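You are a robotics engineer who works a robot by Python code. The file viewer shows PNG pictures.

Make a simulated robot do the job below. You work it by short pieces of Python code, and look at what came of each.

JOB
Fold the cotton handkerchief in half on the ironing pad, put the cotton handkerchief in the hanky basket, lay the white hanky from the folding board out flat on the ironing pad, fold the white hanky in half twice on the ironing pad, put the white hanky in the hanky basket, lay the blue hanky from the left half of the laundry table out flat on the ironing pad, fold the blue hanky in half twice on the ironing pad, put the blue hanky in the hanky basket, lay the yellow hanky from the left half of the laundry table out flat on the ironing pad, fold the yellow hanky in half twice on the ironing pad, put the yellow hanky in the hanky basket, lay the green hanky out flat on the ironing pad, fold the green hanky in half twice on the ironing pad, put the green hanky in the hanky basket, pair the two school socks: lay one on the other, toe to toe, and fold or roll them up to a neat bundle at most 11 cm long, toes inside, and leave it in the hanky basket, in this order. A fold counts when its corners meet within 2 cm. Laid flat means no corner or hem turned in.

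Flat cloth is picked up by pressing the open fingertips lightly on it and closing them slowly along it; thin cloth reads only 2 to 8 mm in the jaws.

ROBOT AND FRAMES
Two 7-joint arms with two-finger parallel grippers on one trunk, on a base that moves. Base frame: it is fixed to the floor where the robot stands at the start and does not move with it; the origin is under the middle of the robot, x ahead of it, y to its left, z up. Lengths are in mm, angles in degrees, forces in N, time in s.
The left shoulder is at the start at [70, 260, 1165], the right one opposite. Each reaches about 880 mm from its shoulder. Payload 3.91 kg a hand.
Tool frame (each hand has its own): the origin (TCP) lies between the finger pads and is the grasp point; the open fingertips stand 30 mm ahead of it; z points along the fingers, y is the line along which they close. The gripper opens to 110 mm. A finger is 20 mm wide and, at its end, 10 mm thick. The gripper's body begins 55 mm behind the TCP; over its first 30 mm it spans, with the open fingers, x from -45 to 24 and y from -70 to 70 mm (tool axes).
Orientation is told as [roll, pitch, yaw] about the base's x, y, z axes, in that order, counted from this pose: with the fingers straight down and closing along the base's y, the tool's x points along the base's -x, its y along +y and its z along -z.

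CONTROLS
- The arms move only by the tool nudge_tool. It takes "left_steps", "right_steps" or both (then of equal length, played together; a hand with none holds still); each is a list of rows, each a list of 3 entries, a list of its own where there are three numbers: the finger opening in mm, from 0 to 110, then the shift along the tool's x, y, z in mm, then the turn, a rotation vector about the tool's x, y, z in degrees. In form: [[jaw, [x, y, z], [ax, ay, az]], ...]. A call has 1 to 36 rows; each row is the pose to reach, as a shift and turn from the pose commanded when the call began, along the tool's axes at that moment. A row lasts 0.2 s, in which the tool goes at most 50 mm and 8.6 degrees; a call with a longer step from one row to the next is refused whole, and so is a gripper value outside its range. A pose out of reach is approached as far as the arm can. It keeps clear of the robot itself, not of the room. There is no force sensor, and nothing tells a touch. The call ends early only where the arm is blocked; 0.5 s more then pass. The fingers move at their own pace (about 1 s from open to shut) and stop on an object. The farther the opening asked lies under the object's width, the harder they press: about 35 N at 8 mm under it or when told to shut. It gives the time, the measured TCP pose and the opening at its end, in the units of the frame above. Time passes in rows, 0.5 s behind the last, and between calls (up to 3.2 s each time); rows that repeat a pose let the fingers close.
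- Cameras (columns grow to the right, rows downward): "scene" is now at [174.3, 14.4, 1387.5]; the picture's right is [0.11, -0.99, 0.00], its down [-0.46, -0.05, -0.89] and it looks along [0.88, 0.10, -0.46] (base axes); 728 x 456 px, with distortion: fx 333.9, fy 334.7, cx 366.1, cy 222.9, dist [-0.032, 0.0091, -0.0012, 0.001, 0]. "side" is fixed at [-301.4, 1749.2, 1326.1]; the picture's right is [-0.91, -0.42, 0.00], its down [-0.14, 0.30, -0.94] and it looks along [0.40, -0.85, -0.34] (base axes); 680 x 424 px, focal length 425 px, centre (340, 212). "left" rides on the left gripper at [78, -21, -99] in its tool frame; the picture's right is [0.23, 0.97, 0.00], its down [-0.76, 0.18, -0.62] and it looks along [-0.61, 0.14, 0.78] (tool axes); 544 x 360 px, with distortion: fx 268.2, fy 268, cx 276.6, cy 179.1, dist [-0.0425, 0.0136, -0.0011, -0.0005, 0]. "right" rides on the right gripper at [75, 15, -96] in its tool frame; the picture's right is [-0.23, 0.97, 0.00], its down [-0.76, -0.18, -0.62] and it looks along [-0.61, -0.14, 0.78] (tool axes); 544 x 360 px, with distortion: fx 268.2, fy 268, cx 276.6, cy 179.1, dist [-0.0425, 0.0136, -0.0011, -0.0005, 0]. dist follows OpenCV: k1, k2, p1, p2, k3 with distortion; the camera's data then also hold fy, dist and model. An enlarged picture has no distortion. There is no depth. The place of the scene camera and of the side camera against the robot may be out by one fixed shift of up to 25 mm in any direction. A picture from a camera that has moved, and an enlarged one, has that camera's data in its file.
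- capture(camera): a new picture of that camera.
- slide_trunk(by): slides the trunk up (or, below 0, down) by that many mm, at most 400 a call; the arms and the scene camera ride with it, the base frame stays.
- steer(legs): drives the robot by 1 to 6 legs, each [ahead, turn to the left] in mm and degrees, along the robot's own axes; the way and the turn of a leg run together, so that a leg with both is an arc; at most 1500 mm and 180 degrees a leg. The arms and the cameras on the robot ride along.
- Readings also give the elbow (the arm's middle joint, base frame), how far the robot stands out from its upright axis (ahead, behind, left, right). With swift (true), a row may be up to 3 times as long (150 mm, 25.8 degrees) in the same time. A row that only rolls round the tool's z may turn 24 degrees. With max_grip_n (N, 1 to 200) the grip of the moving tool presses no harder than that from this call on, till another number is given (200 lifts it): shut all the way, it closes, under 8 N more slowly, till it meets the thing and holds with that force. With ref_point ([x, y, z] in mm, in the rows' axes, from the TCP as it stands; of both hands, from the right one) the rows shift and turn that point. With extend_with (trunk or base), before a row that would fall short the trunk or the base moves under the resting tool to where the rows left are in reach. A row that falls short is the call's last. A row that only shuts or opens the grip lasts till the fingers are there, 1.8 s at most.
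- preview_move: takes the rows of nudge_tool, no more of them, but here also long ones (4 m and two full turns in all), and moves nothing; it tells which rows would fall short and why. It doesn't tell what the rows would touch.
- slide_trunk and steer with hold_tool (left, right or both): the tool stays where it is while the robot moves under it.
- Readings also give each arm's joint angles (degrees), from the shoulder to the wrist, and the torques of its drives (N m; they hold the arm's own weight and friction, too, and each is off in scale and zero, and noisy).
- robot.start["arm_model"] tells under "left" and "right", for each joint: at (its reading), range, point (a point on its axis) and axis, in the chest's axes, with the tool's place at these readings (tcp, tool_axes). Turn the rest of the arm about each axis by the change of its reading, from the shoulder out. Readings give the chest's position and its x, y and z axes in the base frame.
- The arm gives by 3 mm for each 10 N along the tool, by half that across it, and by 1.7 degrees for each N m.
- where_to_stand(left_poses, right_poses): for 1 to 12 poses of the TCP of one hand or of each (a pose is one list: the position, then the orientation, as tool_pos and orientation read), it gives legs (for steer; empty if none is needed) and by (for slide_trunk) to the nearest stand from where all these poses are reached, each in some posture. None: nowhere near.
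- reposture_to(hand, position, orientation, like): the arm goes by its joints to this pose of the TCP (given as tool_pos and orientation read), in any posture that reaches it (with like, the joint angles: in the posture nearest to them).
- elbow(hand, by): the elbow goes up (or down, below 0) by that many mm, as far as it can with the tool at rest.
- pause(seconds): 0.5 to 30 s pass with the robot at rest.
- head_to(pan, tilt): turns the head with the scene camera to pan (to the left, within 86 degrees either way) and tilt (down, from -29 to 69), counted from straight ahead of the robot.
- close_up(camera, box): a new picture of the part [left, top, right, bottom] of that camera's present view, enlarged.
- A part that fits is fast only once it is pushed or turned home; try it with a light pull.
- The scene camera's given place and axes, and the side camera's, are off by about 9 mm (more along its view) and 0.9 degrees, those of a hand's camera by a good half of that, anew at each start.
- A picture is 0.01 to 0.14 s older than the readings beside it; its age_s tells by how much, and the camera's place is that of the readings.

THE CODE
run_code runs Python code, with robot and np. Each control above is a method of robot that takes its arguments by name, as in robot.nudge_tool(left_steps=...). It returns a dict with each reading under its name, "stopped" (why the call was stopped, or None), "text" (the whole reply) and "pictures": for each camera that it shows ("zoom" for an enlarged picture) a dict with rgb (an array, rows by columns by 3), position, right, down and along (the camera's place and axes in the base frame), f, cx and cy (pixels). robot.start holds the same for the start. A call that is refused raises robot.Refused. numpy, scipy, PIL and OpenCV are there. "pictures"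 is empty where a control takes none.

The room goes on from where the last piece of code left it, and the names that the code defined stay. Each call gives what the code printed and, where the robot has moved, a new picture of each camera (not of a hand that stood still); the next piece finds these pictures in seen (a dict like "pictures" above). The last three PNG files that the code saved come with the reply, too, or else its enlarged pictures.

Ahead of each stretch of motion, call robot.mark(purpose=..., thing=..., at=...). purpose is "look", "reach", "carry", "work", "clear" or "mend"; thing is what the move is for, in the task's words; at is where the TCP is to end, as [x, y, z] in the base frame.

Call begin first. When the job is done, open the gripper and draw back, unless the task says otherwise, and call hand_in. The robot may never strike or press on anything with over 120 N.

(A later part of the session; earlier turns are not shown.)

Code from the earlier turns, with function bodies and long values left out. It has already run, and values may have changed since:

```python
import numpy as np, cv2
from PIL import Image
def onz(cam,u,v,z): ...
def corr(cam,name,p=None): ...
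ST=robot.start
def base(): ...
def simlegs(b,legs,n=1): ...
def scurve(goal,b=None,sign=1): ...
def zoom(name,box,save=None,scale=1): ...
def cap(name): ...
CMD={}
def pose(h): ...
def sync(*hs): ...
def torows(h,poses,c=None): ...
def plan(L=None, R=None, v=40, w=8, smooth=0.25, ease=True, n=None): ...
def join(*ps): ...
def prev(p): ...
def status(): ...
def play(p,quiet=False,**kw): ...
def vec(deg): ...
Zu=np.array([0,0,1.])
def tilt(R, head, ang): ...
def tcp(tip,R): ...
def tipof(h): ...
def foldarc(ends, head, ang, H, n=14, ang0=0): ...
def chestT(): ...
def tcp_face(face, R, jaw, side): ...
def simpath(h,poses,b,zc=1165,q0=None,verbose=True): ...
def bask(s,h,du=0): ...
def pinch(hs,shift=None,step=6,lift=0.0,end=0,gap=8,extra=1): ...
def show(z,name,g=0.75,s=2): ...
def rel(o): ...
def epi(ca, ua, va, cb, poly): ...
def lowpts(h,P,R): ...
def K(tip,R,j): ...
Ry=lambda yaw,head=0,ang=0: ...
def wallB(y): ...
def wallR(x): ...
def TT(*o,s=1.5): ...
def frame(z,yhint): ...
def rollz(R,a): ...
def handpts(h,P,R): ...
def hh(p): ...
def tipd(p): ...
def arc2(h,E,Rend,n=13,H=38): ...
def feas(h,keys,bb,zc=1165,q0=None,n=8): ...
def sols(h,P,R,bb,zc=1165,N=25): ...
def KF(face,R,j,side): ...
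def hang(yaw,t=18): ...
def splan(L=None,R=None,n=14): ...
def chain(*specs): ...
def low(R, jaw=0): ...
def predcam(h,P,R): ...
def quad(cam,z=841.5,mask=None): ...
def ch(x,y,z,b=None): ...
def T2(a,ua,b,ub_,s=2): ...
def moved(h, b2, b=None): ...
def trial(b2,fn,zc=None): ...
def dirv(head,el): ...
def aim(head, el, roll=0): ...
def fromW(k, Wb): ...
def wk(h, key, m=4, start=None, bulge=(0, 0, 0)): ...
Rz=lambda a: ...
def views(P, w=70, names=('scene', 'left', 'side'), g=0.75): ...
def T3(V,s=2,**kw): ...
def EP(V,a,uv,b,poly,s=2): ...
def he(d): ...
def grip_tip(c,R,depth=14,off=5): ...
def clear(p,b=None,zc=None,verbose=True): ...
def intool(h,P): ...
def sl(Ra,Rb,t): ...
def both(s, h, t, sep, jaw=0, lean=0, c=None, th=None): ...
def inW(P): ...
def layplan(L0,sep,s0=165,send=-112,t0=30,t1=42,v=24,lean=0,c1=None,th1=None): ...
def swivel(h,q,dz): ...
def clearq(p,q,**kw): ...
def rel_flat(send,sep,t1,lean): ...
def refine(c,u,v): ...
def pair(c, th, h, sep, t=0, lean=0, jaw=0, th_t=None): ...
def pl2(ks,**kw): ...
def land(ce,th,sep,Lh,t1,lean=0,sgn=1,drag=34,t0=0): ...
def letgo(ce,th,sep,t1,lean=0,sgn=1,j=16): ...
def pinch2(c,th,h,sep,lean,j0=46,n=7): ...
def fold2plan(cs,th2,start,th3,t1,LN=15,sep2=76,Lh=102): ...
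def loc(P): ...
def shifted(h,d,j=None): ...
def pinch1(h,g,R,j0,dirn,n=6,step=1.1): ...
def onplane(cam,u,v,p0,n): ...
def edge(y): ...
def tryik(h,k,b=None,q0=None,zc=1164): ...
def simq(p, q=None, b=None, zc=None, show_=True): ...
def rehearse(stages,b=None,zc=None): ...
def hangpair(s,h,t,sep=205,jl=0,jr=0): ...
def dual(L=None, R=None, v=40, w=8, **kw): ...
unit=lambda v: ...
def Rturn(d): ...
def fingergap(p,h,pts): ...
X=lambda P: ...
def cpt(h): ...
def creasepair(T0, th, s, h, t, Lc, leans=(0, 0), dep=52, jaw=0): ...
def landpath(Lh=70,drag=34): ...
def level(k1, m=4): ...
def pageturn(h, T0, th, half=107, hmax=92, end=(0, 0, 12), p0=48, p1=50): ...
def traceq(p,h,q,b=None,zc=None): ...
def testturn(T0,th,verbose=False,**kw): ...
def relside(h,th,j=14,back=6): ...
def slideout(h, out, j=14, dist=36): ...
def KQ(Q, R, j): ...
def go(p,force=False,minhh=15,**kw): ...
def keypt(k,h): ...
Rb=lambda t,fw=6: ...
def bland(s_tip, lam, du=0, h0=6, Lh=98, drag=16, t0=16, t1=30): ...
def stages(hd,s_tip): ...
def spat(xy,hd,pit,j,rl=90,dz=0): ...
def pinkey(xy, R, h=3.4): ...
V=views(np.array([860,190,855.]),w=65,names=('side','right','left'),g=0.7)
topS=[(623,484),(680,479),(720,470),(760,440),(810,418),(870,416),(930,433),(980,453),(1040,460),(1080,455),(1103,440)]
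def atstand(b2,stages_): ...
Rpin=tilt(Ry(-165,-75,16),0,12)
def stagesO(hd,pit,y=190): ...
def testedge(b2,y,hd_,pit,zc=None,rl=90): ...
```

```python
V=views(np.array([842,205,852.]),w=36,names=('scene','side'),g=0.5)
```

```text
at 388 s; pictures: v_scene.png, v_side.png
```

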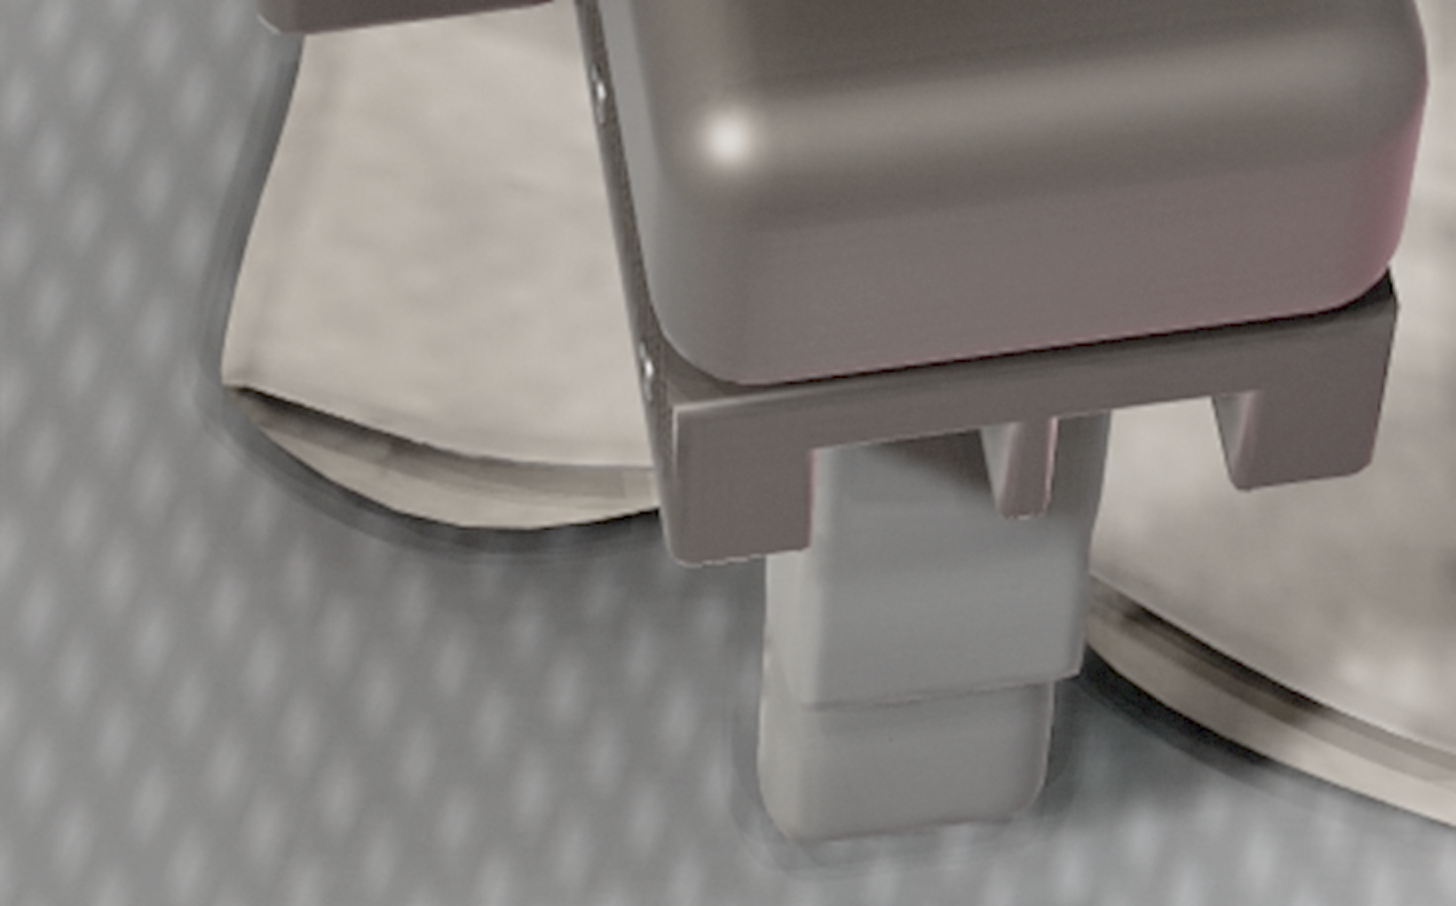

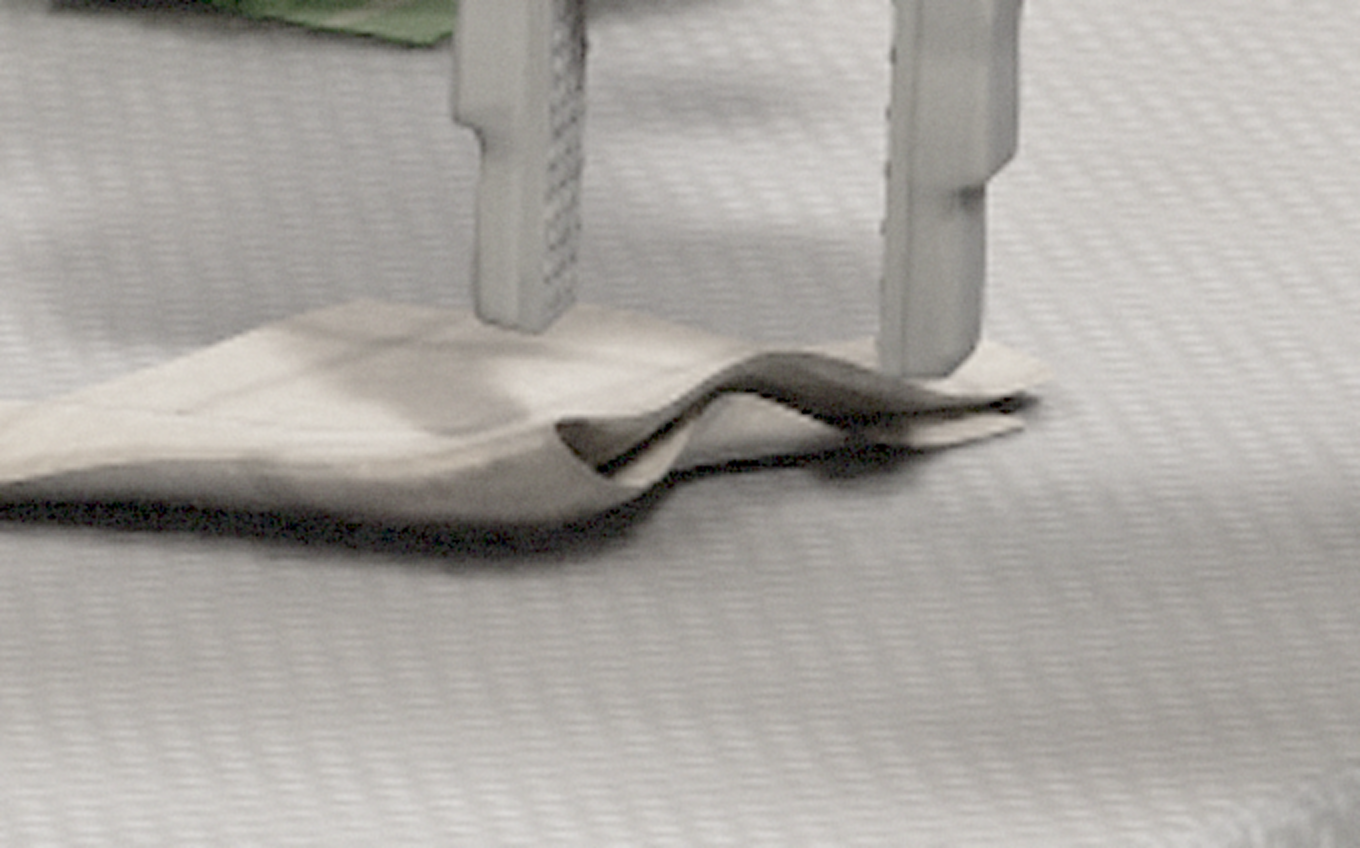

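```python
lowS=[(556,425),(575,450),(600,475),(625,487),(648,487),(668,472),(682,448),(690,425),(710,403),(735,392)]
lowS2=[(556,425),(575,450),(600,475),(625,487),(648,487),(668,474),(700,465),(760,457),(810,452)]
for uv in[(240,408),(290,458),(350,492),(420,518),(490,529),(560,526),(610,518),(655,510)]: print(uv,EP(V,'scene',uv,'side',lowS),EP(V,'scene',uv,'side',lowS2))
lowS3=[(668,474),(700,465),(760,457),(810,452),(860,450),(920,449),(970,442),(1024,428)]
for uv in[(1088,645),(1140,688),(1200,718),(1280,756),(1380,797),(1450,822)]: print(uv,EP(V,'scene',uv,'side',lowS3))
```

```text
(240, 408) (array([834.1, 243. , 860.1]), np.float64(0.6)) (array([834.1, 243. , 860.1]), np.float64(0.6))
(290, 458) (array([833.4, 239. , 855.7]), np.float64(0.4)) (array([833.4, 239. , 855.7]), np.float64(0.4))
(350, 492) (array([833.1, 234.2, 852.8]), np.float64(0.2)) (array([833.1, 234.2, 852.8]), np.float64(0.2))
(420, 518) (array([833. , 228.5, 851.1]), np.float64(0.4)) (array([833. , 228.5, 851.1]), np.float64(0.4))
(490, 529) (array([824.8, 221. , 863.3]), np.float64(0.4)) (array([832.3, 222.7, 852.1]), np.float64(0.2))
(560, 526) (array([826.6, 215.9, 862.5]), np.float64(0.1)) (array([834.5, 217.6, 850.9]), np.float64(0.3))
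(610, 518) (array([828.7, 212.4, 861.6]), np.float64(0.4)) (array([836.6, 214. , 850. ]), np.float64(0.3))
(655, 510) (array([830.7, 209.3, 860.7]), np.float64(0.7)) (array([838.6, 210.8, 849.1]), np.float64(0.4))
(1088, 645) (array([836.3, 175.6, 844. ]), np.float64(0.1))
(1140, 688) (array([833.7, 171.1, 843.2]), np.float64(0.6))
(1200, 718) (array([832.3, 166.1, 842.7]), np.float64(0.6))
(1280, 756) (array([830.6, 159.5, 841.9]), np.float64(0.6))
(1380, 797) (array([828.9, 151.4, 841.2]), np.float64(0.1))
(1450, 822) (array([827.8, 145.8, 841. ]), np.float64(0.4))
at 388 s; pictures: none, as the robot has not moved
```

```python
hd=16
Rpin2=tilt(Ry(-178,-90,22),-160,10)
pa=dual(L=[K((915,235,900),Rpin2,0),K((921,198,866),Rpin2,0),pinkey((928,205),Rpin2,2.3)],
        R=[KQ((808,205,866),aim(hd,-68,90),46),spat((814,218),hd,52,44,dz=6),spat((825,221),hd,51,44,dz=0.3)],v=28,w=7.5)
p=chain(lambda:pa,lambda:{'right':[spat((832,222.5),hd,51,44),spat((838,223.5),hd,51,44),spat((839,223.5),hd,45,44,dz=5),spat((843,223),hd,40,44,dz=7),spat((852,222),hd,39,44,dz=5)]})
print(hh(p));simq(p);go(p)
V=views(np.array([845,205,858.]),w=36,names=('side',),g=0.5)
z=corr(zoom('right',[235,50,405,215]),'right');show(z,'v_right.png',0.45,2);V['right']=z
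```

```text
[71, 52, 40, 38, 39, 45, 52, 52, 47, 40, 34, 46, 48, 40]
   right margin [61, 1, 18, 32, 9, 74, 38] err 0.4
   left margin [63, 27, 35, 49, 20, 77, 143] err 0.4
right {'wall': 378, 'back': 353, 'shelf': 167, 'top': 25, 'err': 0} end q [ 107.  -22. -129.  111.  -75.  -41.  133.] elbow [ 763.   74. 1244.]
left {'wall': 713, 'back': 213, 'shelf': 182, 'top': 46, 'err': 0} end q [  94.    4. -112.   63.  -55.   36.  -29.] elbow [ 747.  435. 1179.]
14 rows; every row is in reach
left [923.  209.1 875.7] [25.2, -10.2, -178.5] gap 0.0 err [-0.6  0.5  0.7] 0.1 q [94, 5, -112, 63, -56, 35, -30] tq [26.0, 1.23, 7.12, -1.42] elb [747.0, 436.0, 1178.0]
right [842.7 219.6 889.2] [-50.8, 0.0, 106.0] gap 43.4 err [-0.2  0.2  0.6] 0.2 q [105, -20, -127, 110, -77, -42, 132] tq [17.68, 2.42, 3.68, -1.56] elb [768.0, 69.0, 1238.0]
t 390.9 chest [348.1, 102.2, 1163.9]
at 391 s; pictures: scene, right, left, side, v_side.png, v_right.png
```

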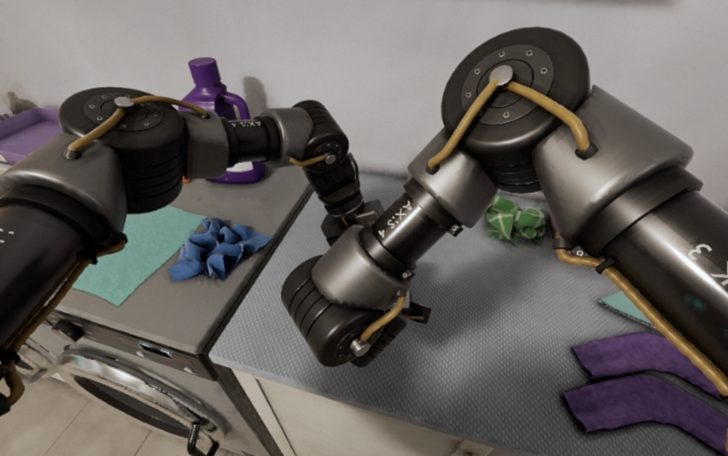

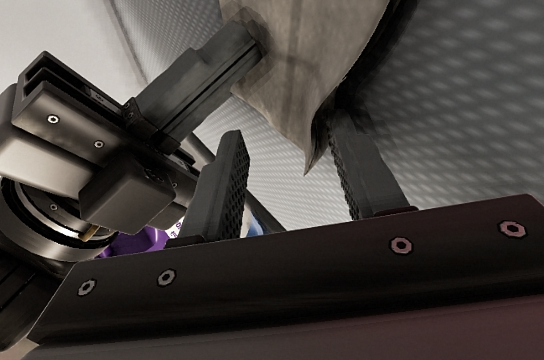

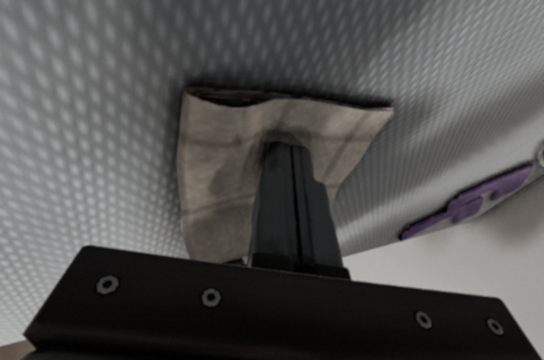

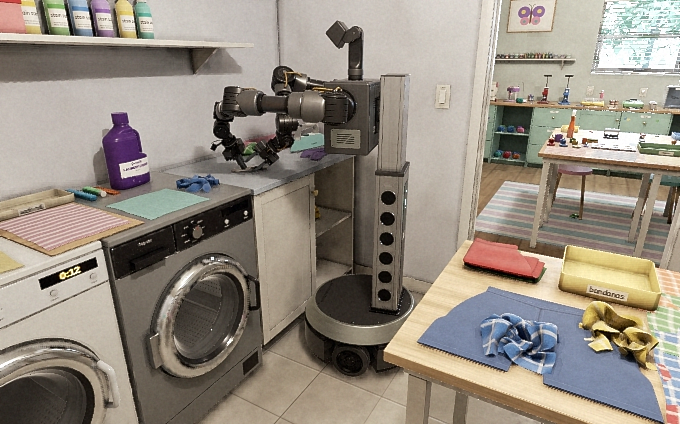

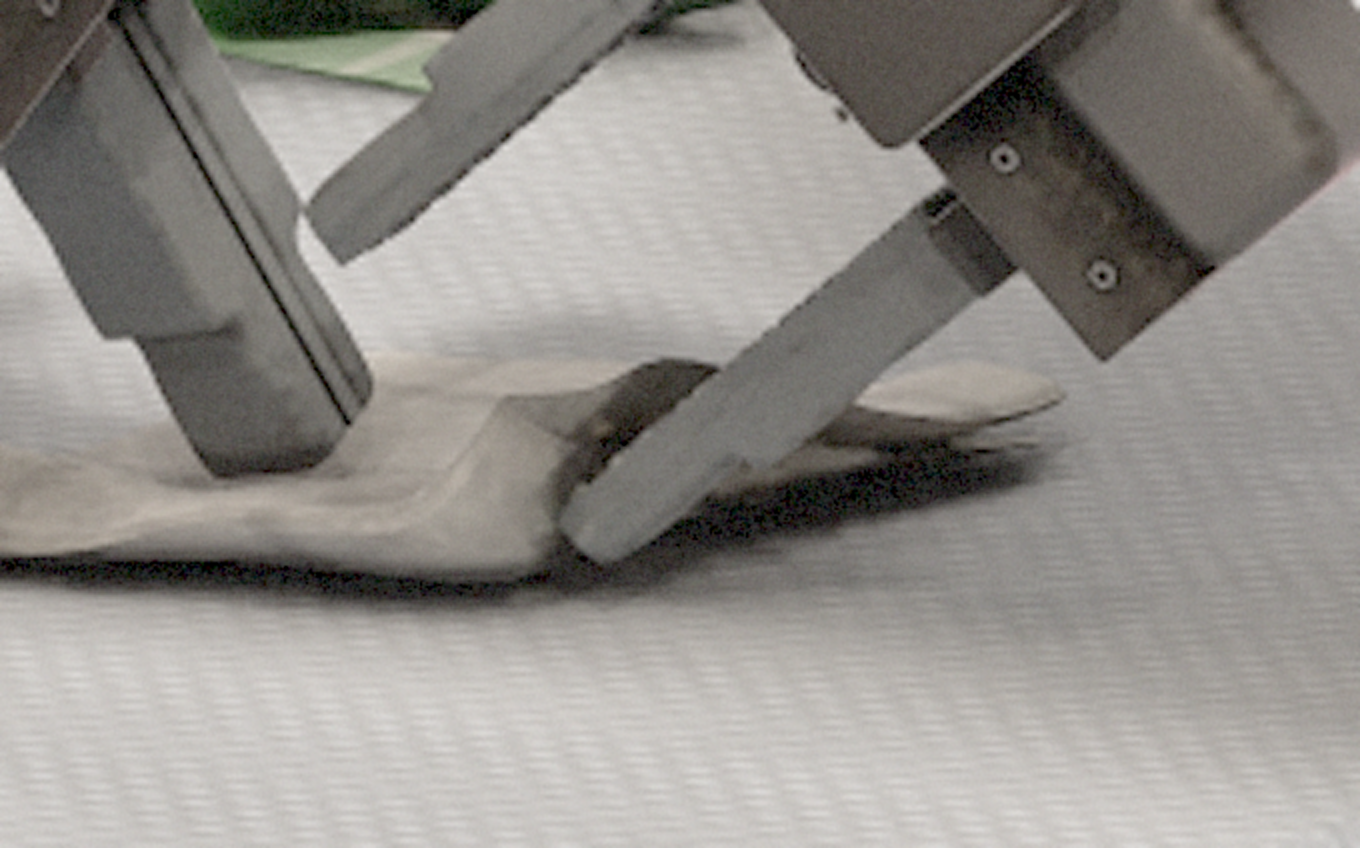

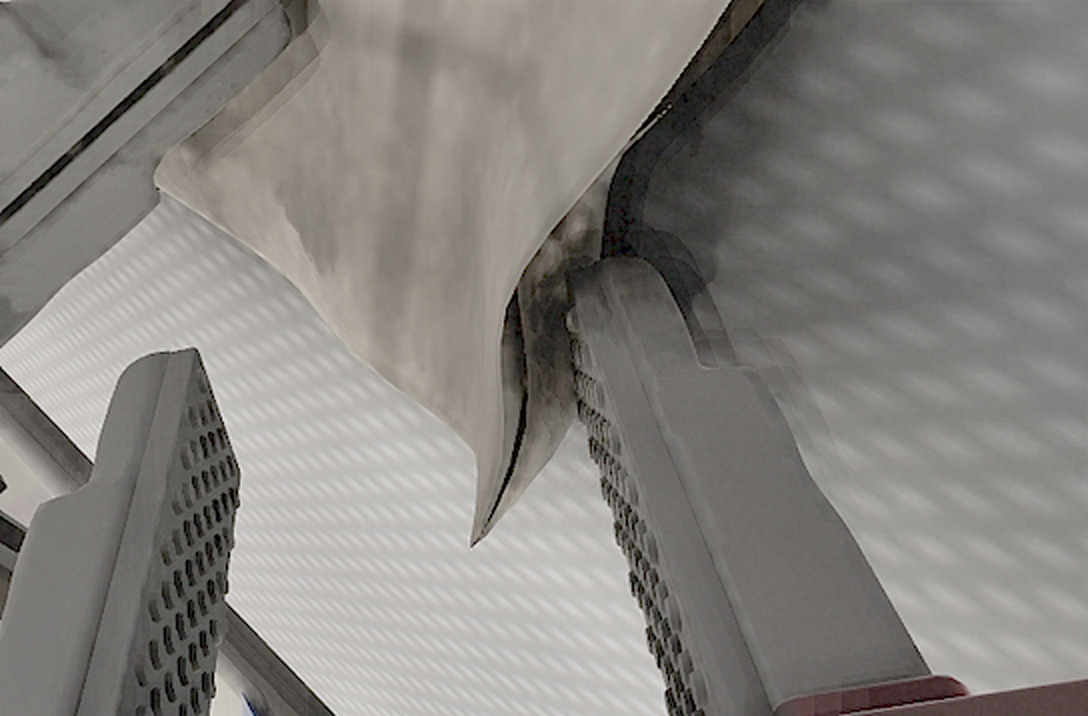

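```python
p={'right':[spat((849,222),hd,39,44,dz=8),spat((844,221),hd,40,44,dz=11),spat((838,220),hd,42,44,dz=13),spat((831,218),hd,45,44,dz=14),spat((822,214),hd,49,44,dz=13),spat((806,205),hd,54,44,dz=12)]}
simq(p);go(p)
V=views(np.array([845,195,856.]),w=40,names=('side',),g=0.5)
z=corr(zoom('right',[175,20,385,215]),'right');show(z,'v_right.png',0.45,2);V['right']=z
```

```text
right margin [62, 2, 20, 29, 7, 73, 39] err 0.4
right {'wall': 407, 'back': 387, 'shelf': 195, 'top': 28, 'err': 0} end q [ 108.  -14. -119.  115.  -72.  -28.  124.] elbow [ 784.   33. 1260.]
6 rows; every row is in reach
left [923.1 208.9 875.7] [25.1, -10.2, -178.5] gap 0.0 err [-0.5  0.3  0.7] 0.1 q [94, 5, -112, 63, -56, 35, -30] tq [26.51, 0.58, 5.91, -0.05] elb [747.0, 437.0, 1178.0]
right [805.2 205.3 895.4] [-35.9, 0.1, 106.0] gap 43.4 err [-1.   0.3  0.4] 0.1 q [108, -14, -118, 115, -73, -28, 124] tq [18.21, 3.22, 5.07, -1.86] elb [785.0, 33.0, 1258.0]
t 392.6 chest [348.1, 101.8, 1163.8]
at 393 s; pictures: scene, right, side, v_side.png, v_right.png
```

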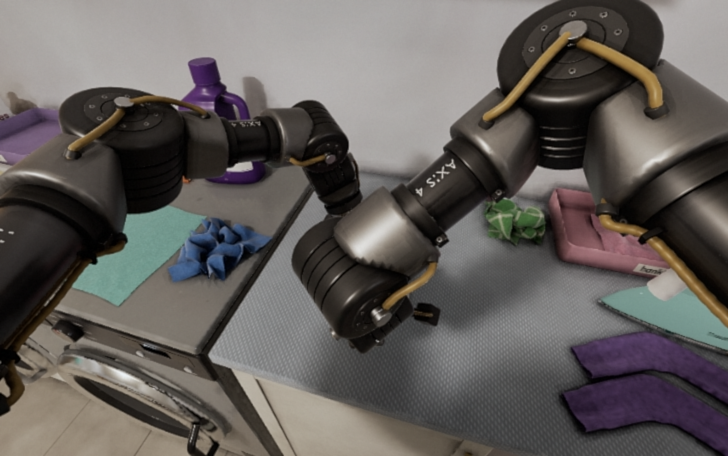

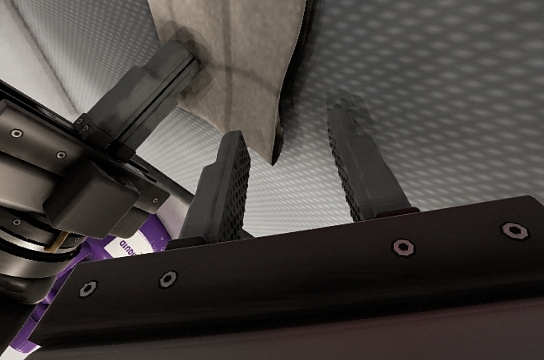

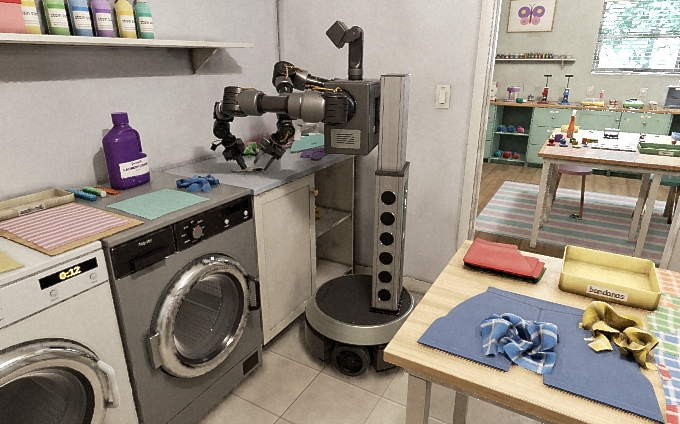

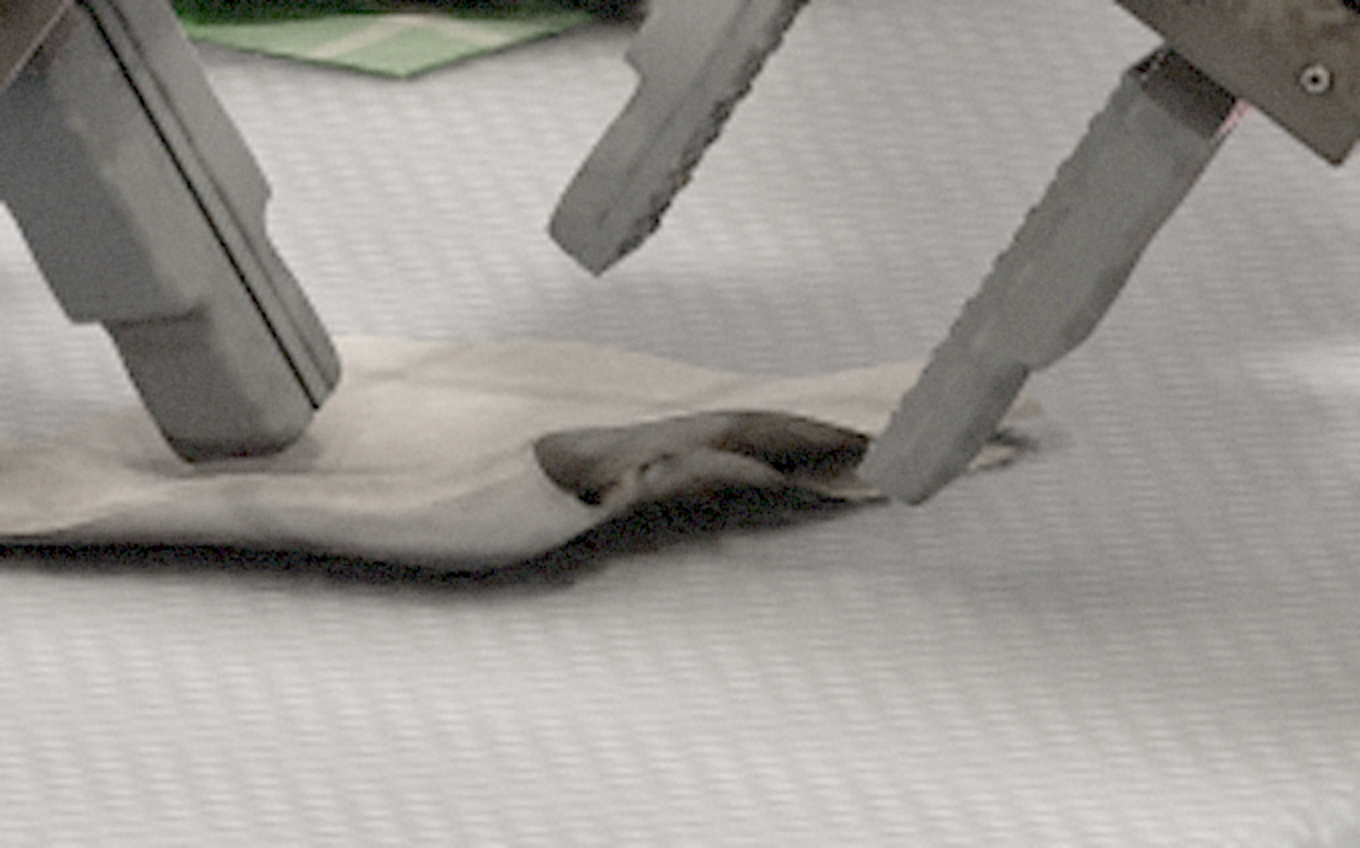

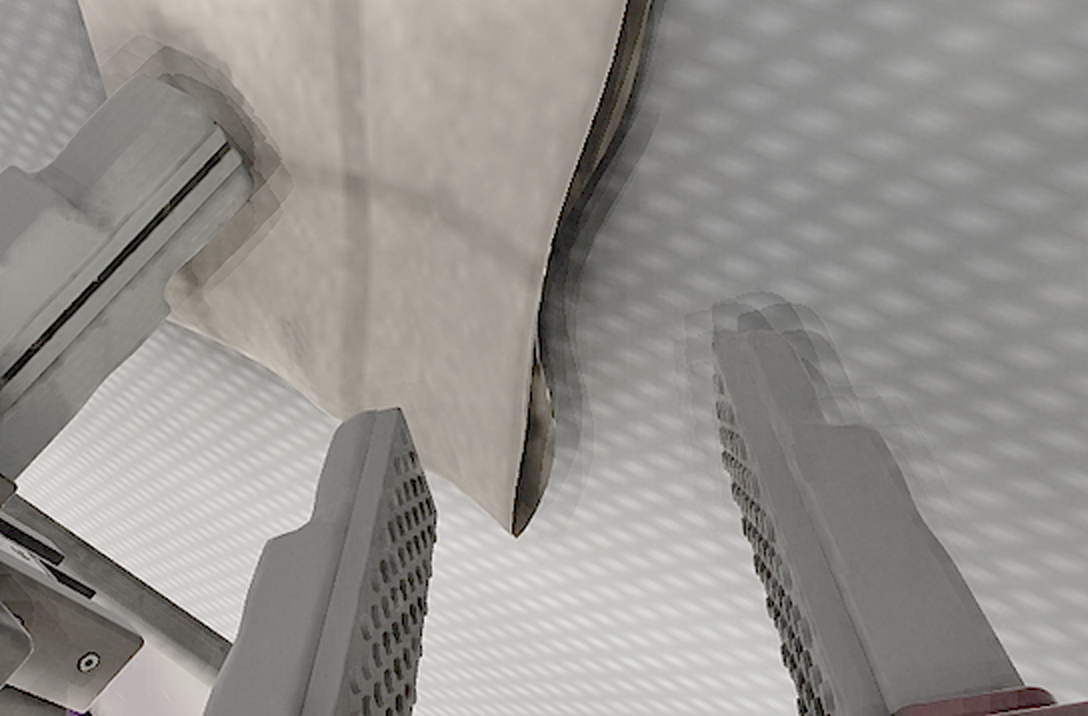

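```python
V=views(np.array([840,205,855.]),w=25,names=('side',),g=0.45)
z=corr(zoom('right',[240,30,340,170]),'right');show(z,'v_right.png',0.4,2);V['right']=z
```

```text
at 393 s; pictures: v_side.png, v_right.png
```

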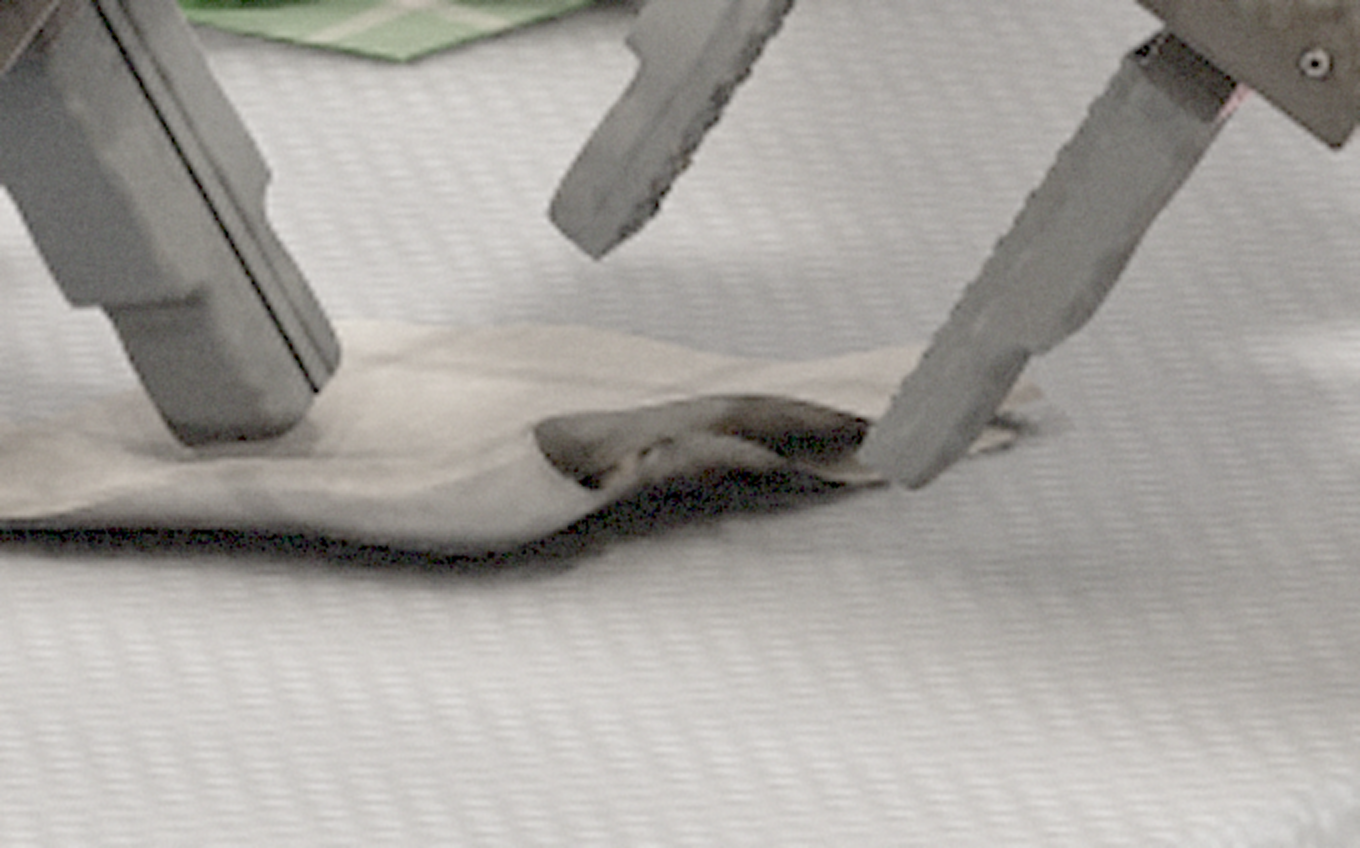

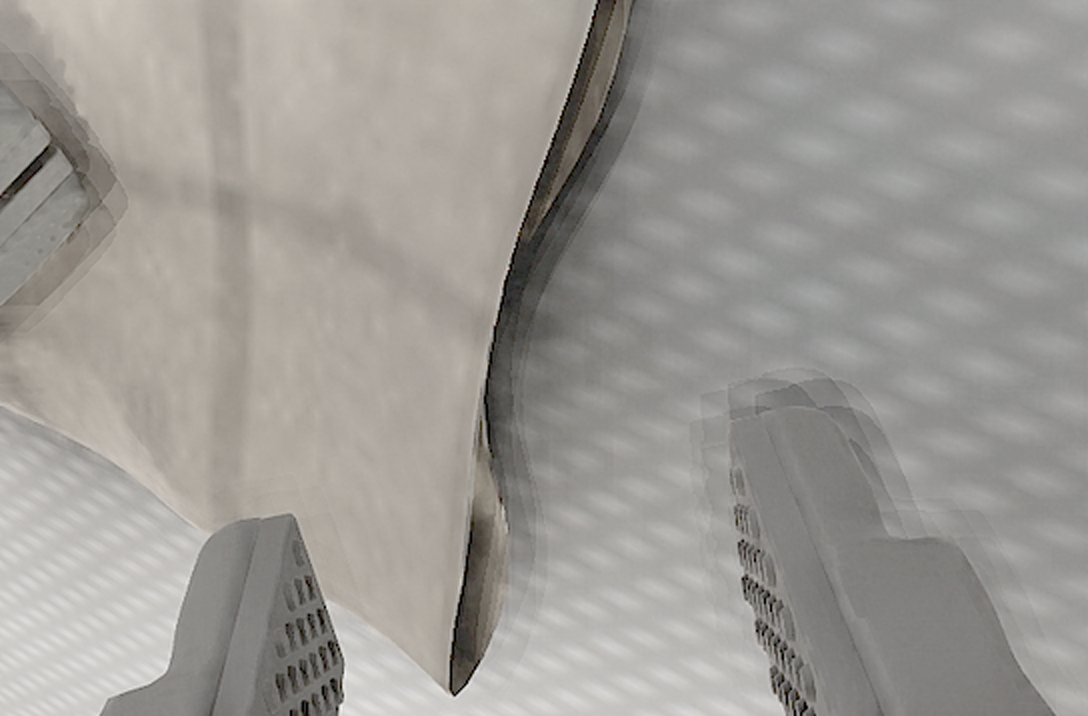

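```python
lowS=[(534,432),(555,463),(580,484),(605,497),(630,490),(660,476),(700,465),(740,465),(780,471),(830,481),(888,484)]
for uv in[(457,694),(485,650),(503,590),(508,530),(497,470),(486,420),(535,232),(570,175),(605,105),(625,30)]: print('low',uv,EP(V,'right',uv,'side',lowS))
topS=[(534,432),(548,419),(600,412),(650,405),(700,396),(750,394),(800,402),(865,418)]
for uv in[(452,690),(460,600),(472,480),(485,370),(505,285),(535,185),(565,90)]: print('top',uv,EP(V,'right',uv,'side',topS))
```

```text
low (457, 694) (array([836.1, 244.2, 863.8]), np.float64(0.6))
low (485, 650) (array([835.4, 240.1, 858.5]), np.float64(0.6))
low (503, 590) (array([835.8, 233.3, 853.9]), np.float64(0.4))
low (508, 530) (array([836.7, 225.6, 851.7]), np.float64(0.3))
low (497, 470) (array([839.3, 218.3, 850.6]), np.float64(0.3))
low (486, 420) (array([841.7, 212.6, 849.6]), np.float64(0.1))
low (535, 232) (array([837.9, 189.3, 846.4]), np.float64(0.7))
low (570, 175) (array([835. , 183.1, 844.6]), np.float64(0.6))
low (605, 105) (array([832.7, 176.2, 842.4]), np.float64(0.5))
low (625, 30) (array([832.2, 169.6, 840.5]), np.float64(0.2))
top (452, 690) (array([835.2, 241. , 866.2]), np.float64(0.2))
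top (460, 600) (array([835.3, 227.4, 864.3]), np.float64(0.3))
top (472, 480) (array([835. , 211. , 862.3]), np.float64(0.3))
top (485, 370) (array([835. , 198.2, 860. ]), np.float64(0.3))
top (505, 285) (array([834.5, 189.6, 857.3]), np.float64(0.6))
top (535, 185) (array([833.3, 180.1, 854.2]), np.float64(0.7))
top (565, 90) (array([832.4, 171.9, 850.9]), np.float64(0.4))
at 393 s; pictures: none, as the robot has not moved
```

```python
cL0=cap('left')
dd=-vec(5)*26
p=dual(L=[shifted('left',dd)],R=[KQ((775,205,864),aim(26,-54,90),50)],v=9,w=4)
print(hh(p));simq(p)
robot.mark(purpose='carry',thing='white hanky (folded): slide it to the front edge of the pad',at=(CMD['left'][0]+np.array([-195,-28,0])).tolist())
go(p)
cL1=cap('left')
Image.fromarray(np.vstack([cv2.resize(np.clip((c['rgb'][70:200,160:420]/255.)**0.6*255,0,255).astype(np.uint8),None,fx=4,fy=4,interpolation=cv2.INTER_CUBIC) for c in(cL0,cL1)])).save('v_cmp.png')
V=views(np.array([850,185,850.]),w=70,names=('side','right'),g=0.6)
```

```text
[63, 65, 66, 67, 67]
   left margin [76, 28, 36, 62, 28, 80, 143] err 0.2
   right margin [61, 9, 29, 22, 11, 83, 49] err 0.1
left {'wall': 708, 'back': 218, 'shelf': 225, 'top': 46, 'err': 0} end q [  93.    8. -108.   72.  -56.   30.  -26.] elbow [ 742.  459. 1176.]
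right {'wall': 404, 'back': 385, 'shelf': 191, 'top': 56, 'err': 0} end q [ 109.  -13. -117.  122.  -71.  -32.  119.] elbow [ 785.   27. 1266.]
5 rows; every row is in reach
left [897.9 206.3 875.6] [25.2, -10.1, -178.5] gap 0.0 err [ 0.2 -0.   0.6] 0.2 q [93, 8, -108, 72, -56, 30, -26] tq [24.25, -0.15, 6.43, -0.03] elb [742.0, 460.0, 1177.0]
right [776.7 206.8 903.3] [-36.0, 0.2, 116.2] gap 50.5 err [-0.6  0.7  0.3] 0.3 q [109, -13, -117, 122, -71, -32, 119] tq [17.55, 3.77, 4.89, -1.38] elb [784.0, 30.0, 1268.0]
t 394.1 chest [348.2, 102.3, 1164.9]
at 394 s; pictures: scene, right, left, side, v_cmp.png, v_side.png, v_right.png
```

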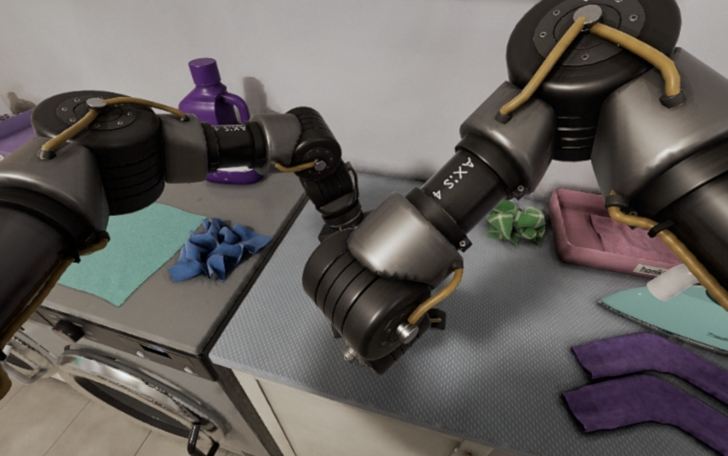

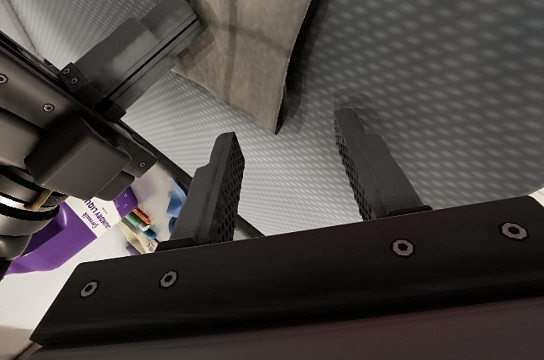

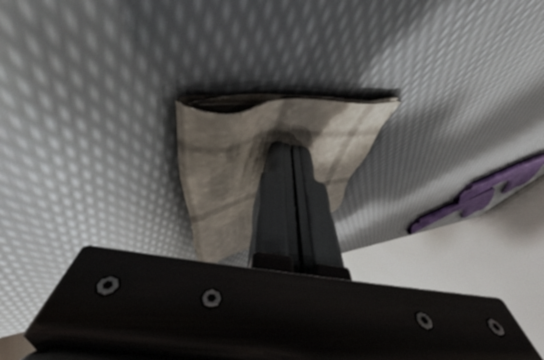

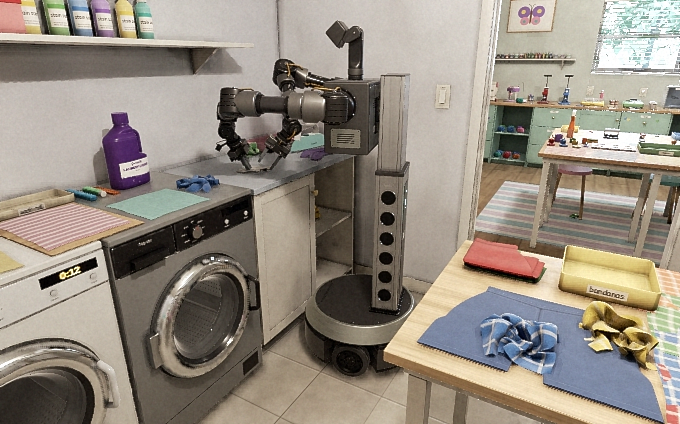

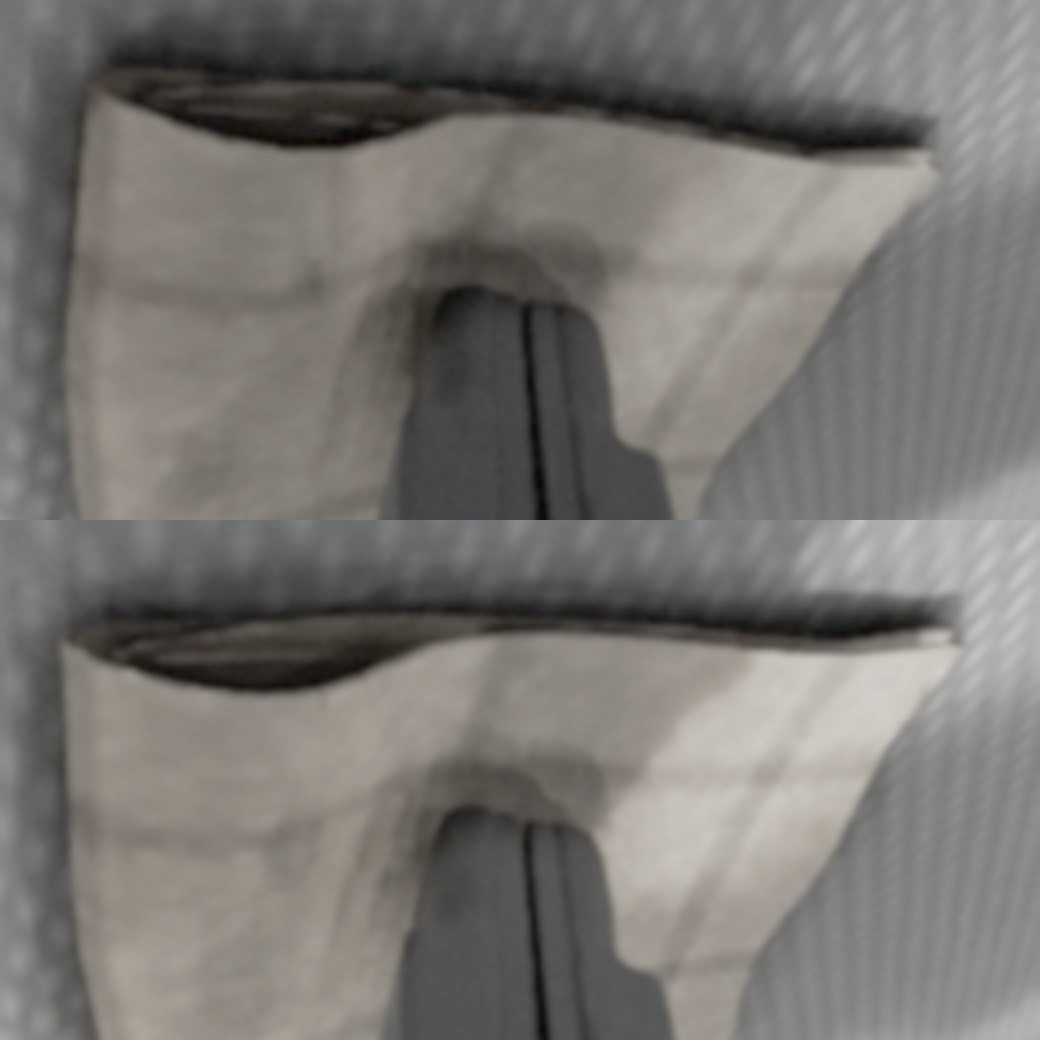

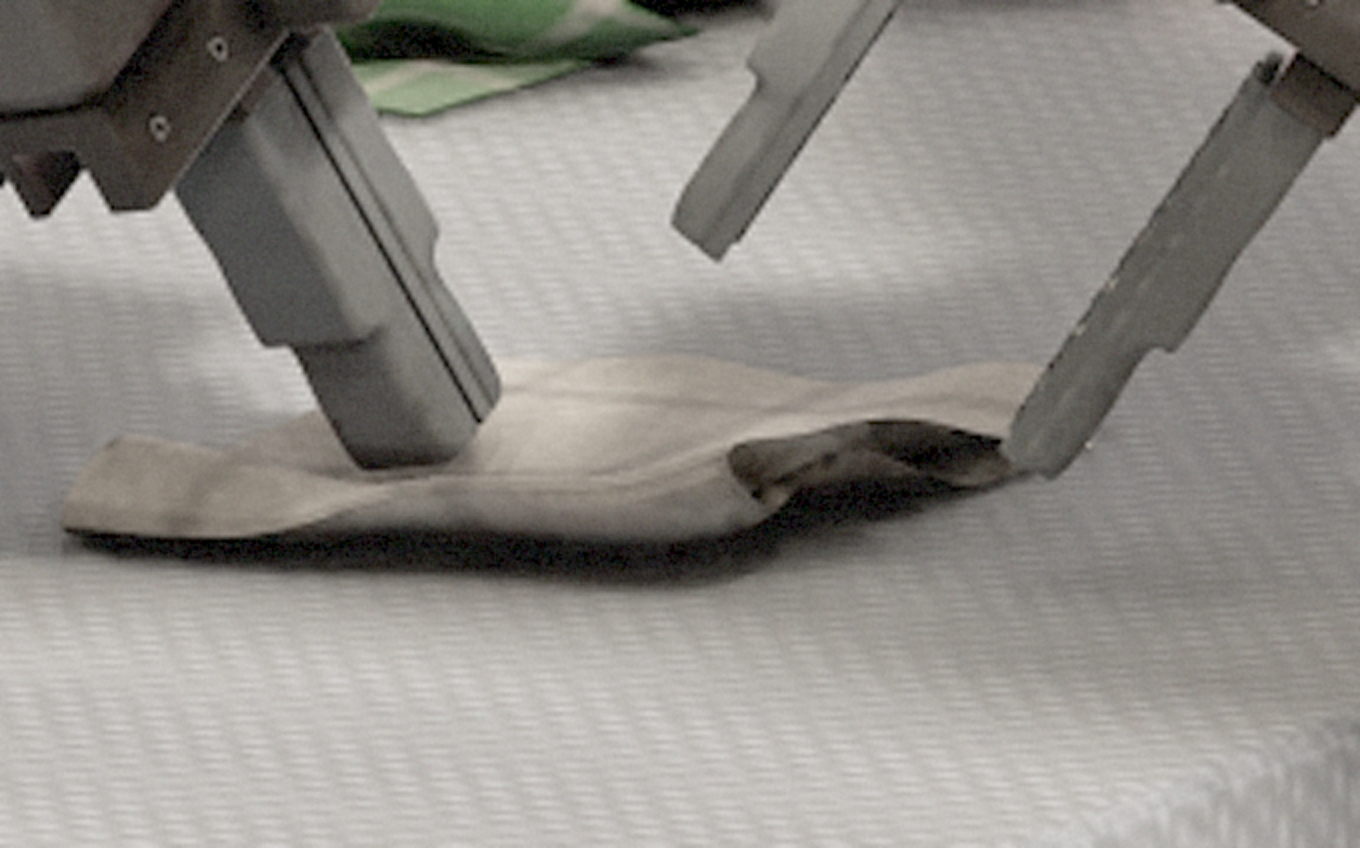

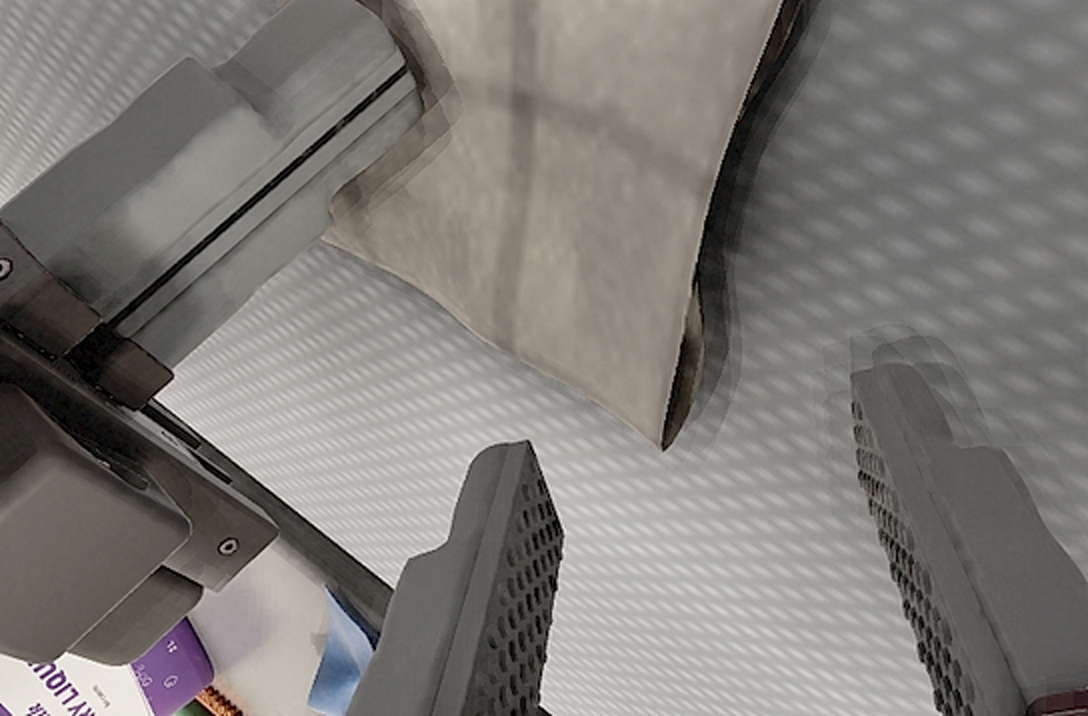

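```python
Rd=Ry(-177,180,10)
def presskey(xy,R,j,h=2.2): return K(np.array([xy[0],xy[1],840+h+abs(R[2,0])*10]),R,j)
t_=tipof('left')
p=dual(L=[K(t_+np.array([-4,-2,20]),sl(CMD['left'][1],Rd,0.4),16),K((868,185,868),Rd,38),presskey((866,184),Rd,38,6),presskey((866,184),Rd,38,2.0)],R=[KQ((752,200,872),aim(28,-54,90),50)],v=16,w=7)
print(hh(p));simq(p);go(p)
V=views(np.array([860,185,850.]),w=70,names=('side','right','left'),g=0.6)
```

```text
[68, 66, 63, 59, 58, 62, 64]
   left margin [69, 14, 29, 65, 13, 84, 147] err 0.1
   right margin [59, 8, 30, 17, 12, 83, 48] err 0.1
left {'wall': 652, 'back': 240, 'shelf': 202, 'top': 59, 'err': 0} end q [ 100.   -9. -118.   67.  -70.   29.  -20.] elbow [ 749.  345. 1212.]
right {'wall': 405, 'back': 387, 'shelf': 192, 'top': 63, 'err': 0} end q [ 111.  -15. -116.  127.  -72.  -32.  124.] elbow [ 775.   39. 1278.]
7 rows; every row is in reach
left [870.9 184.5 874.4] [-0.6, -9.8, -177.1] gap 37.8 err [-0.3  0.5  1.1] 0.3 q [101, -10, -119, 68, -68, 30, -19] tq [23.84, 2.45, 5.92, -1.51] elb [748.0, 345.0, 1216.0]
right [753.7 201.3 911.2] [-36.1, -0.1, 118.0] gap 50.5 err [-0.6  0.1  0.2] 0.1 q [111, -15, -116, 127, -73, -32, 125] tq [16.57, 3.05, 4.48, -1.58] elb [775.0, 39.0, 1278.0]
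t 395.9 chest [348.0, 102.1, 1163.0]
at 396 s; pictures: scene, right, left, side, v_side.png, v_right.png, v_left.png
```

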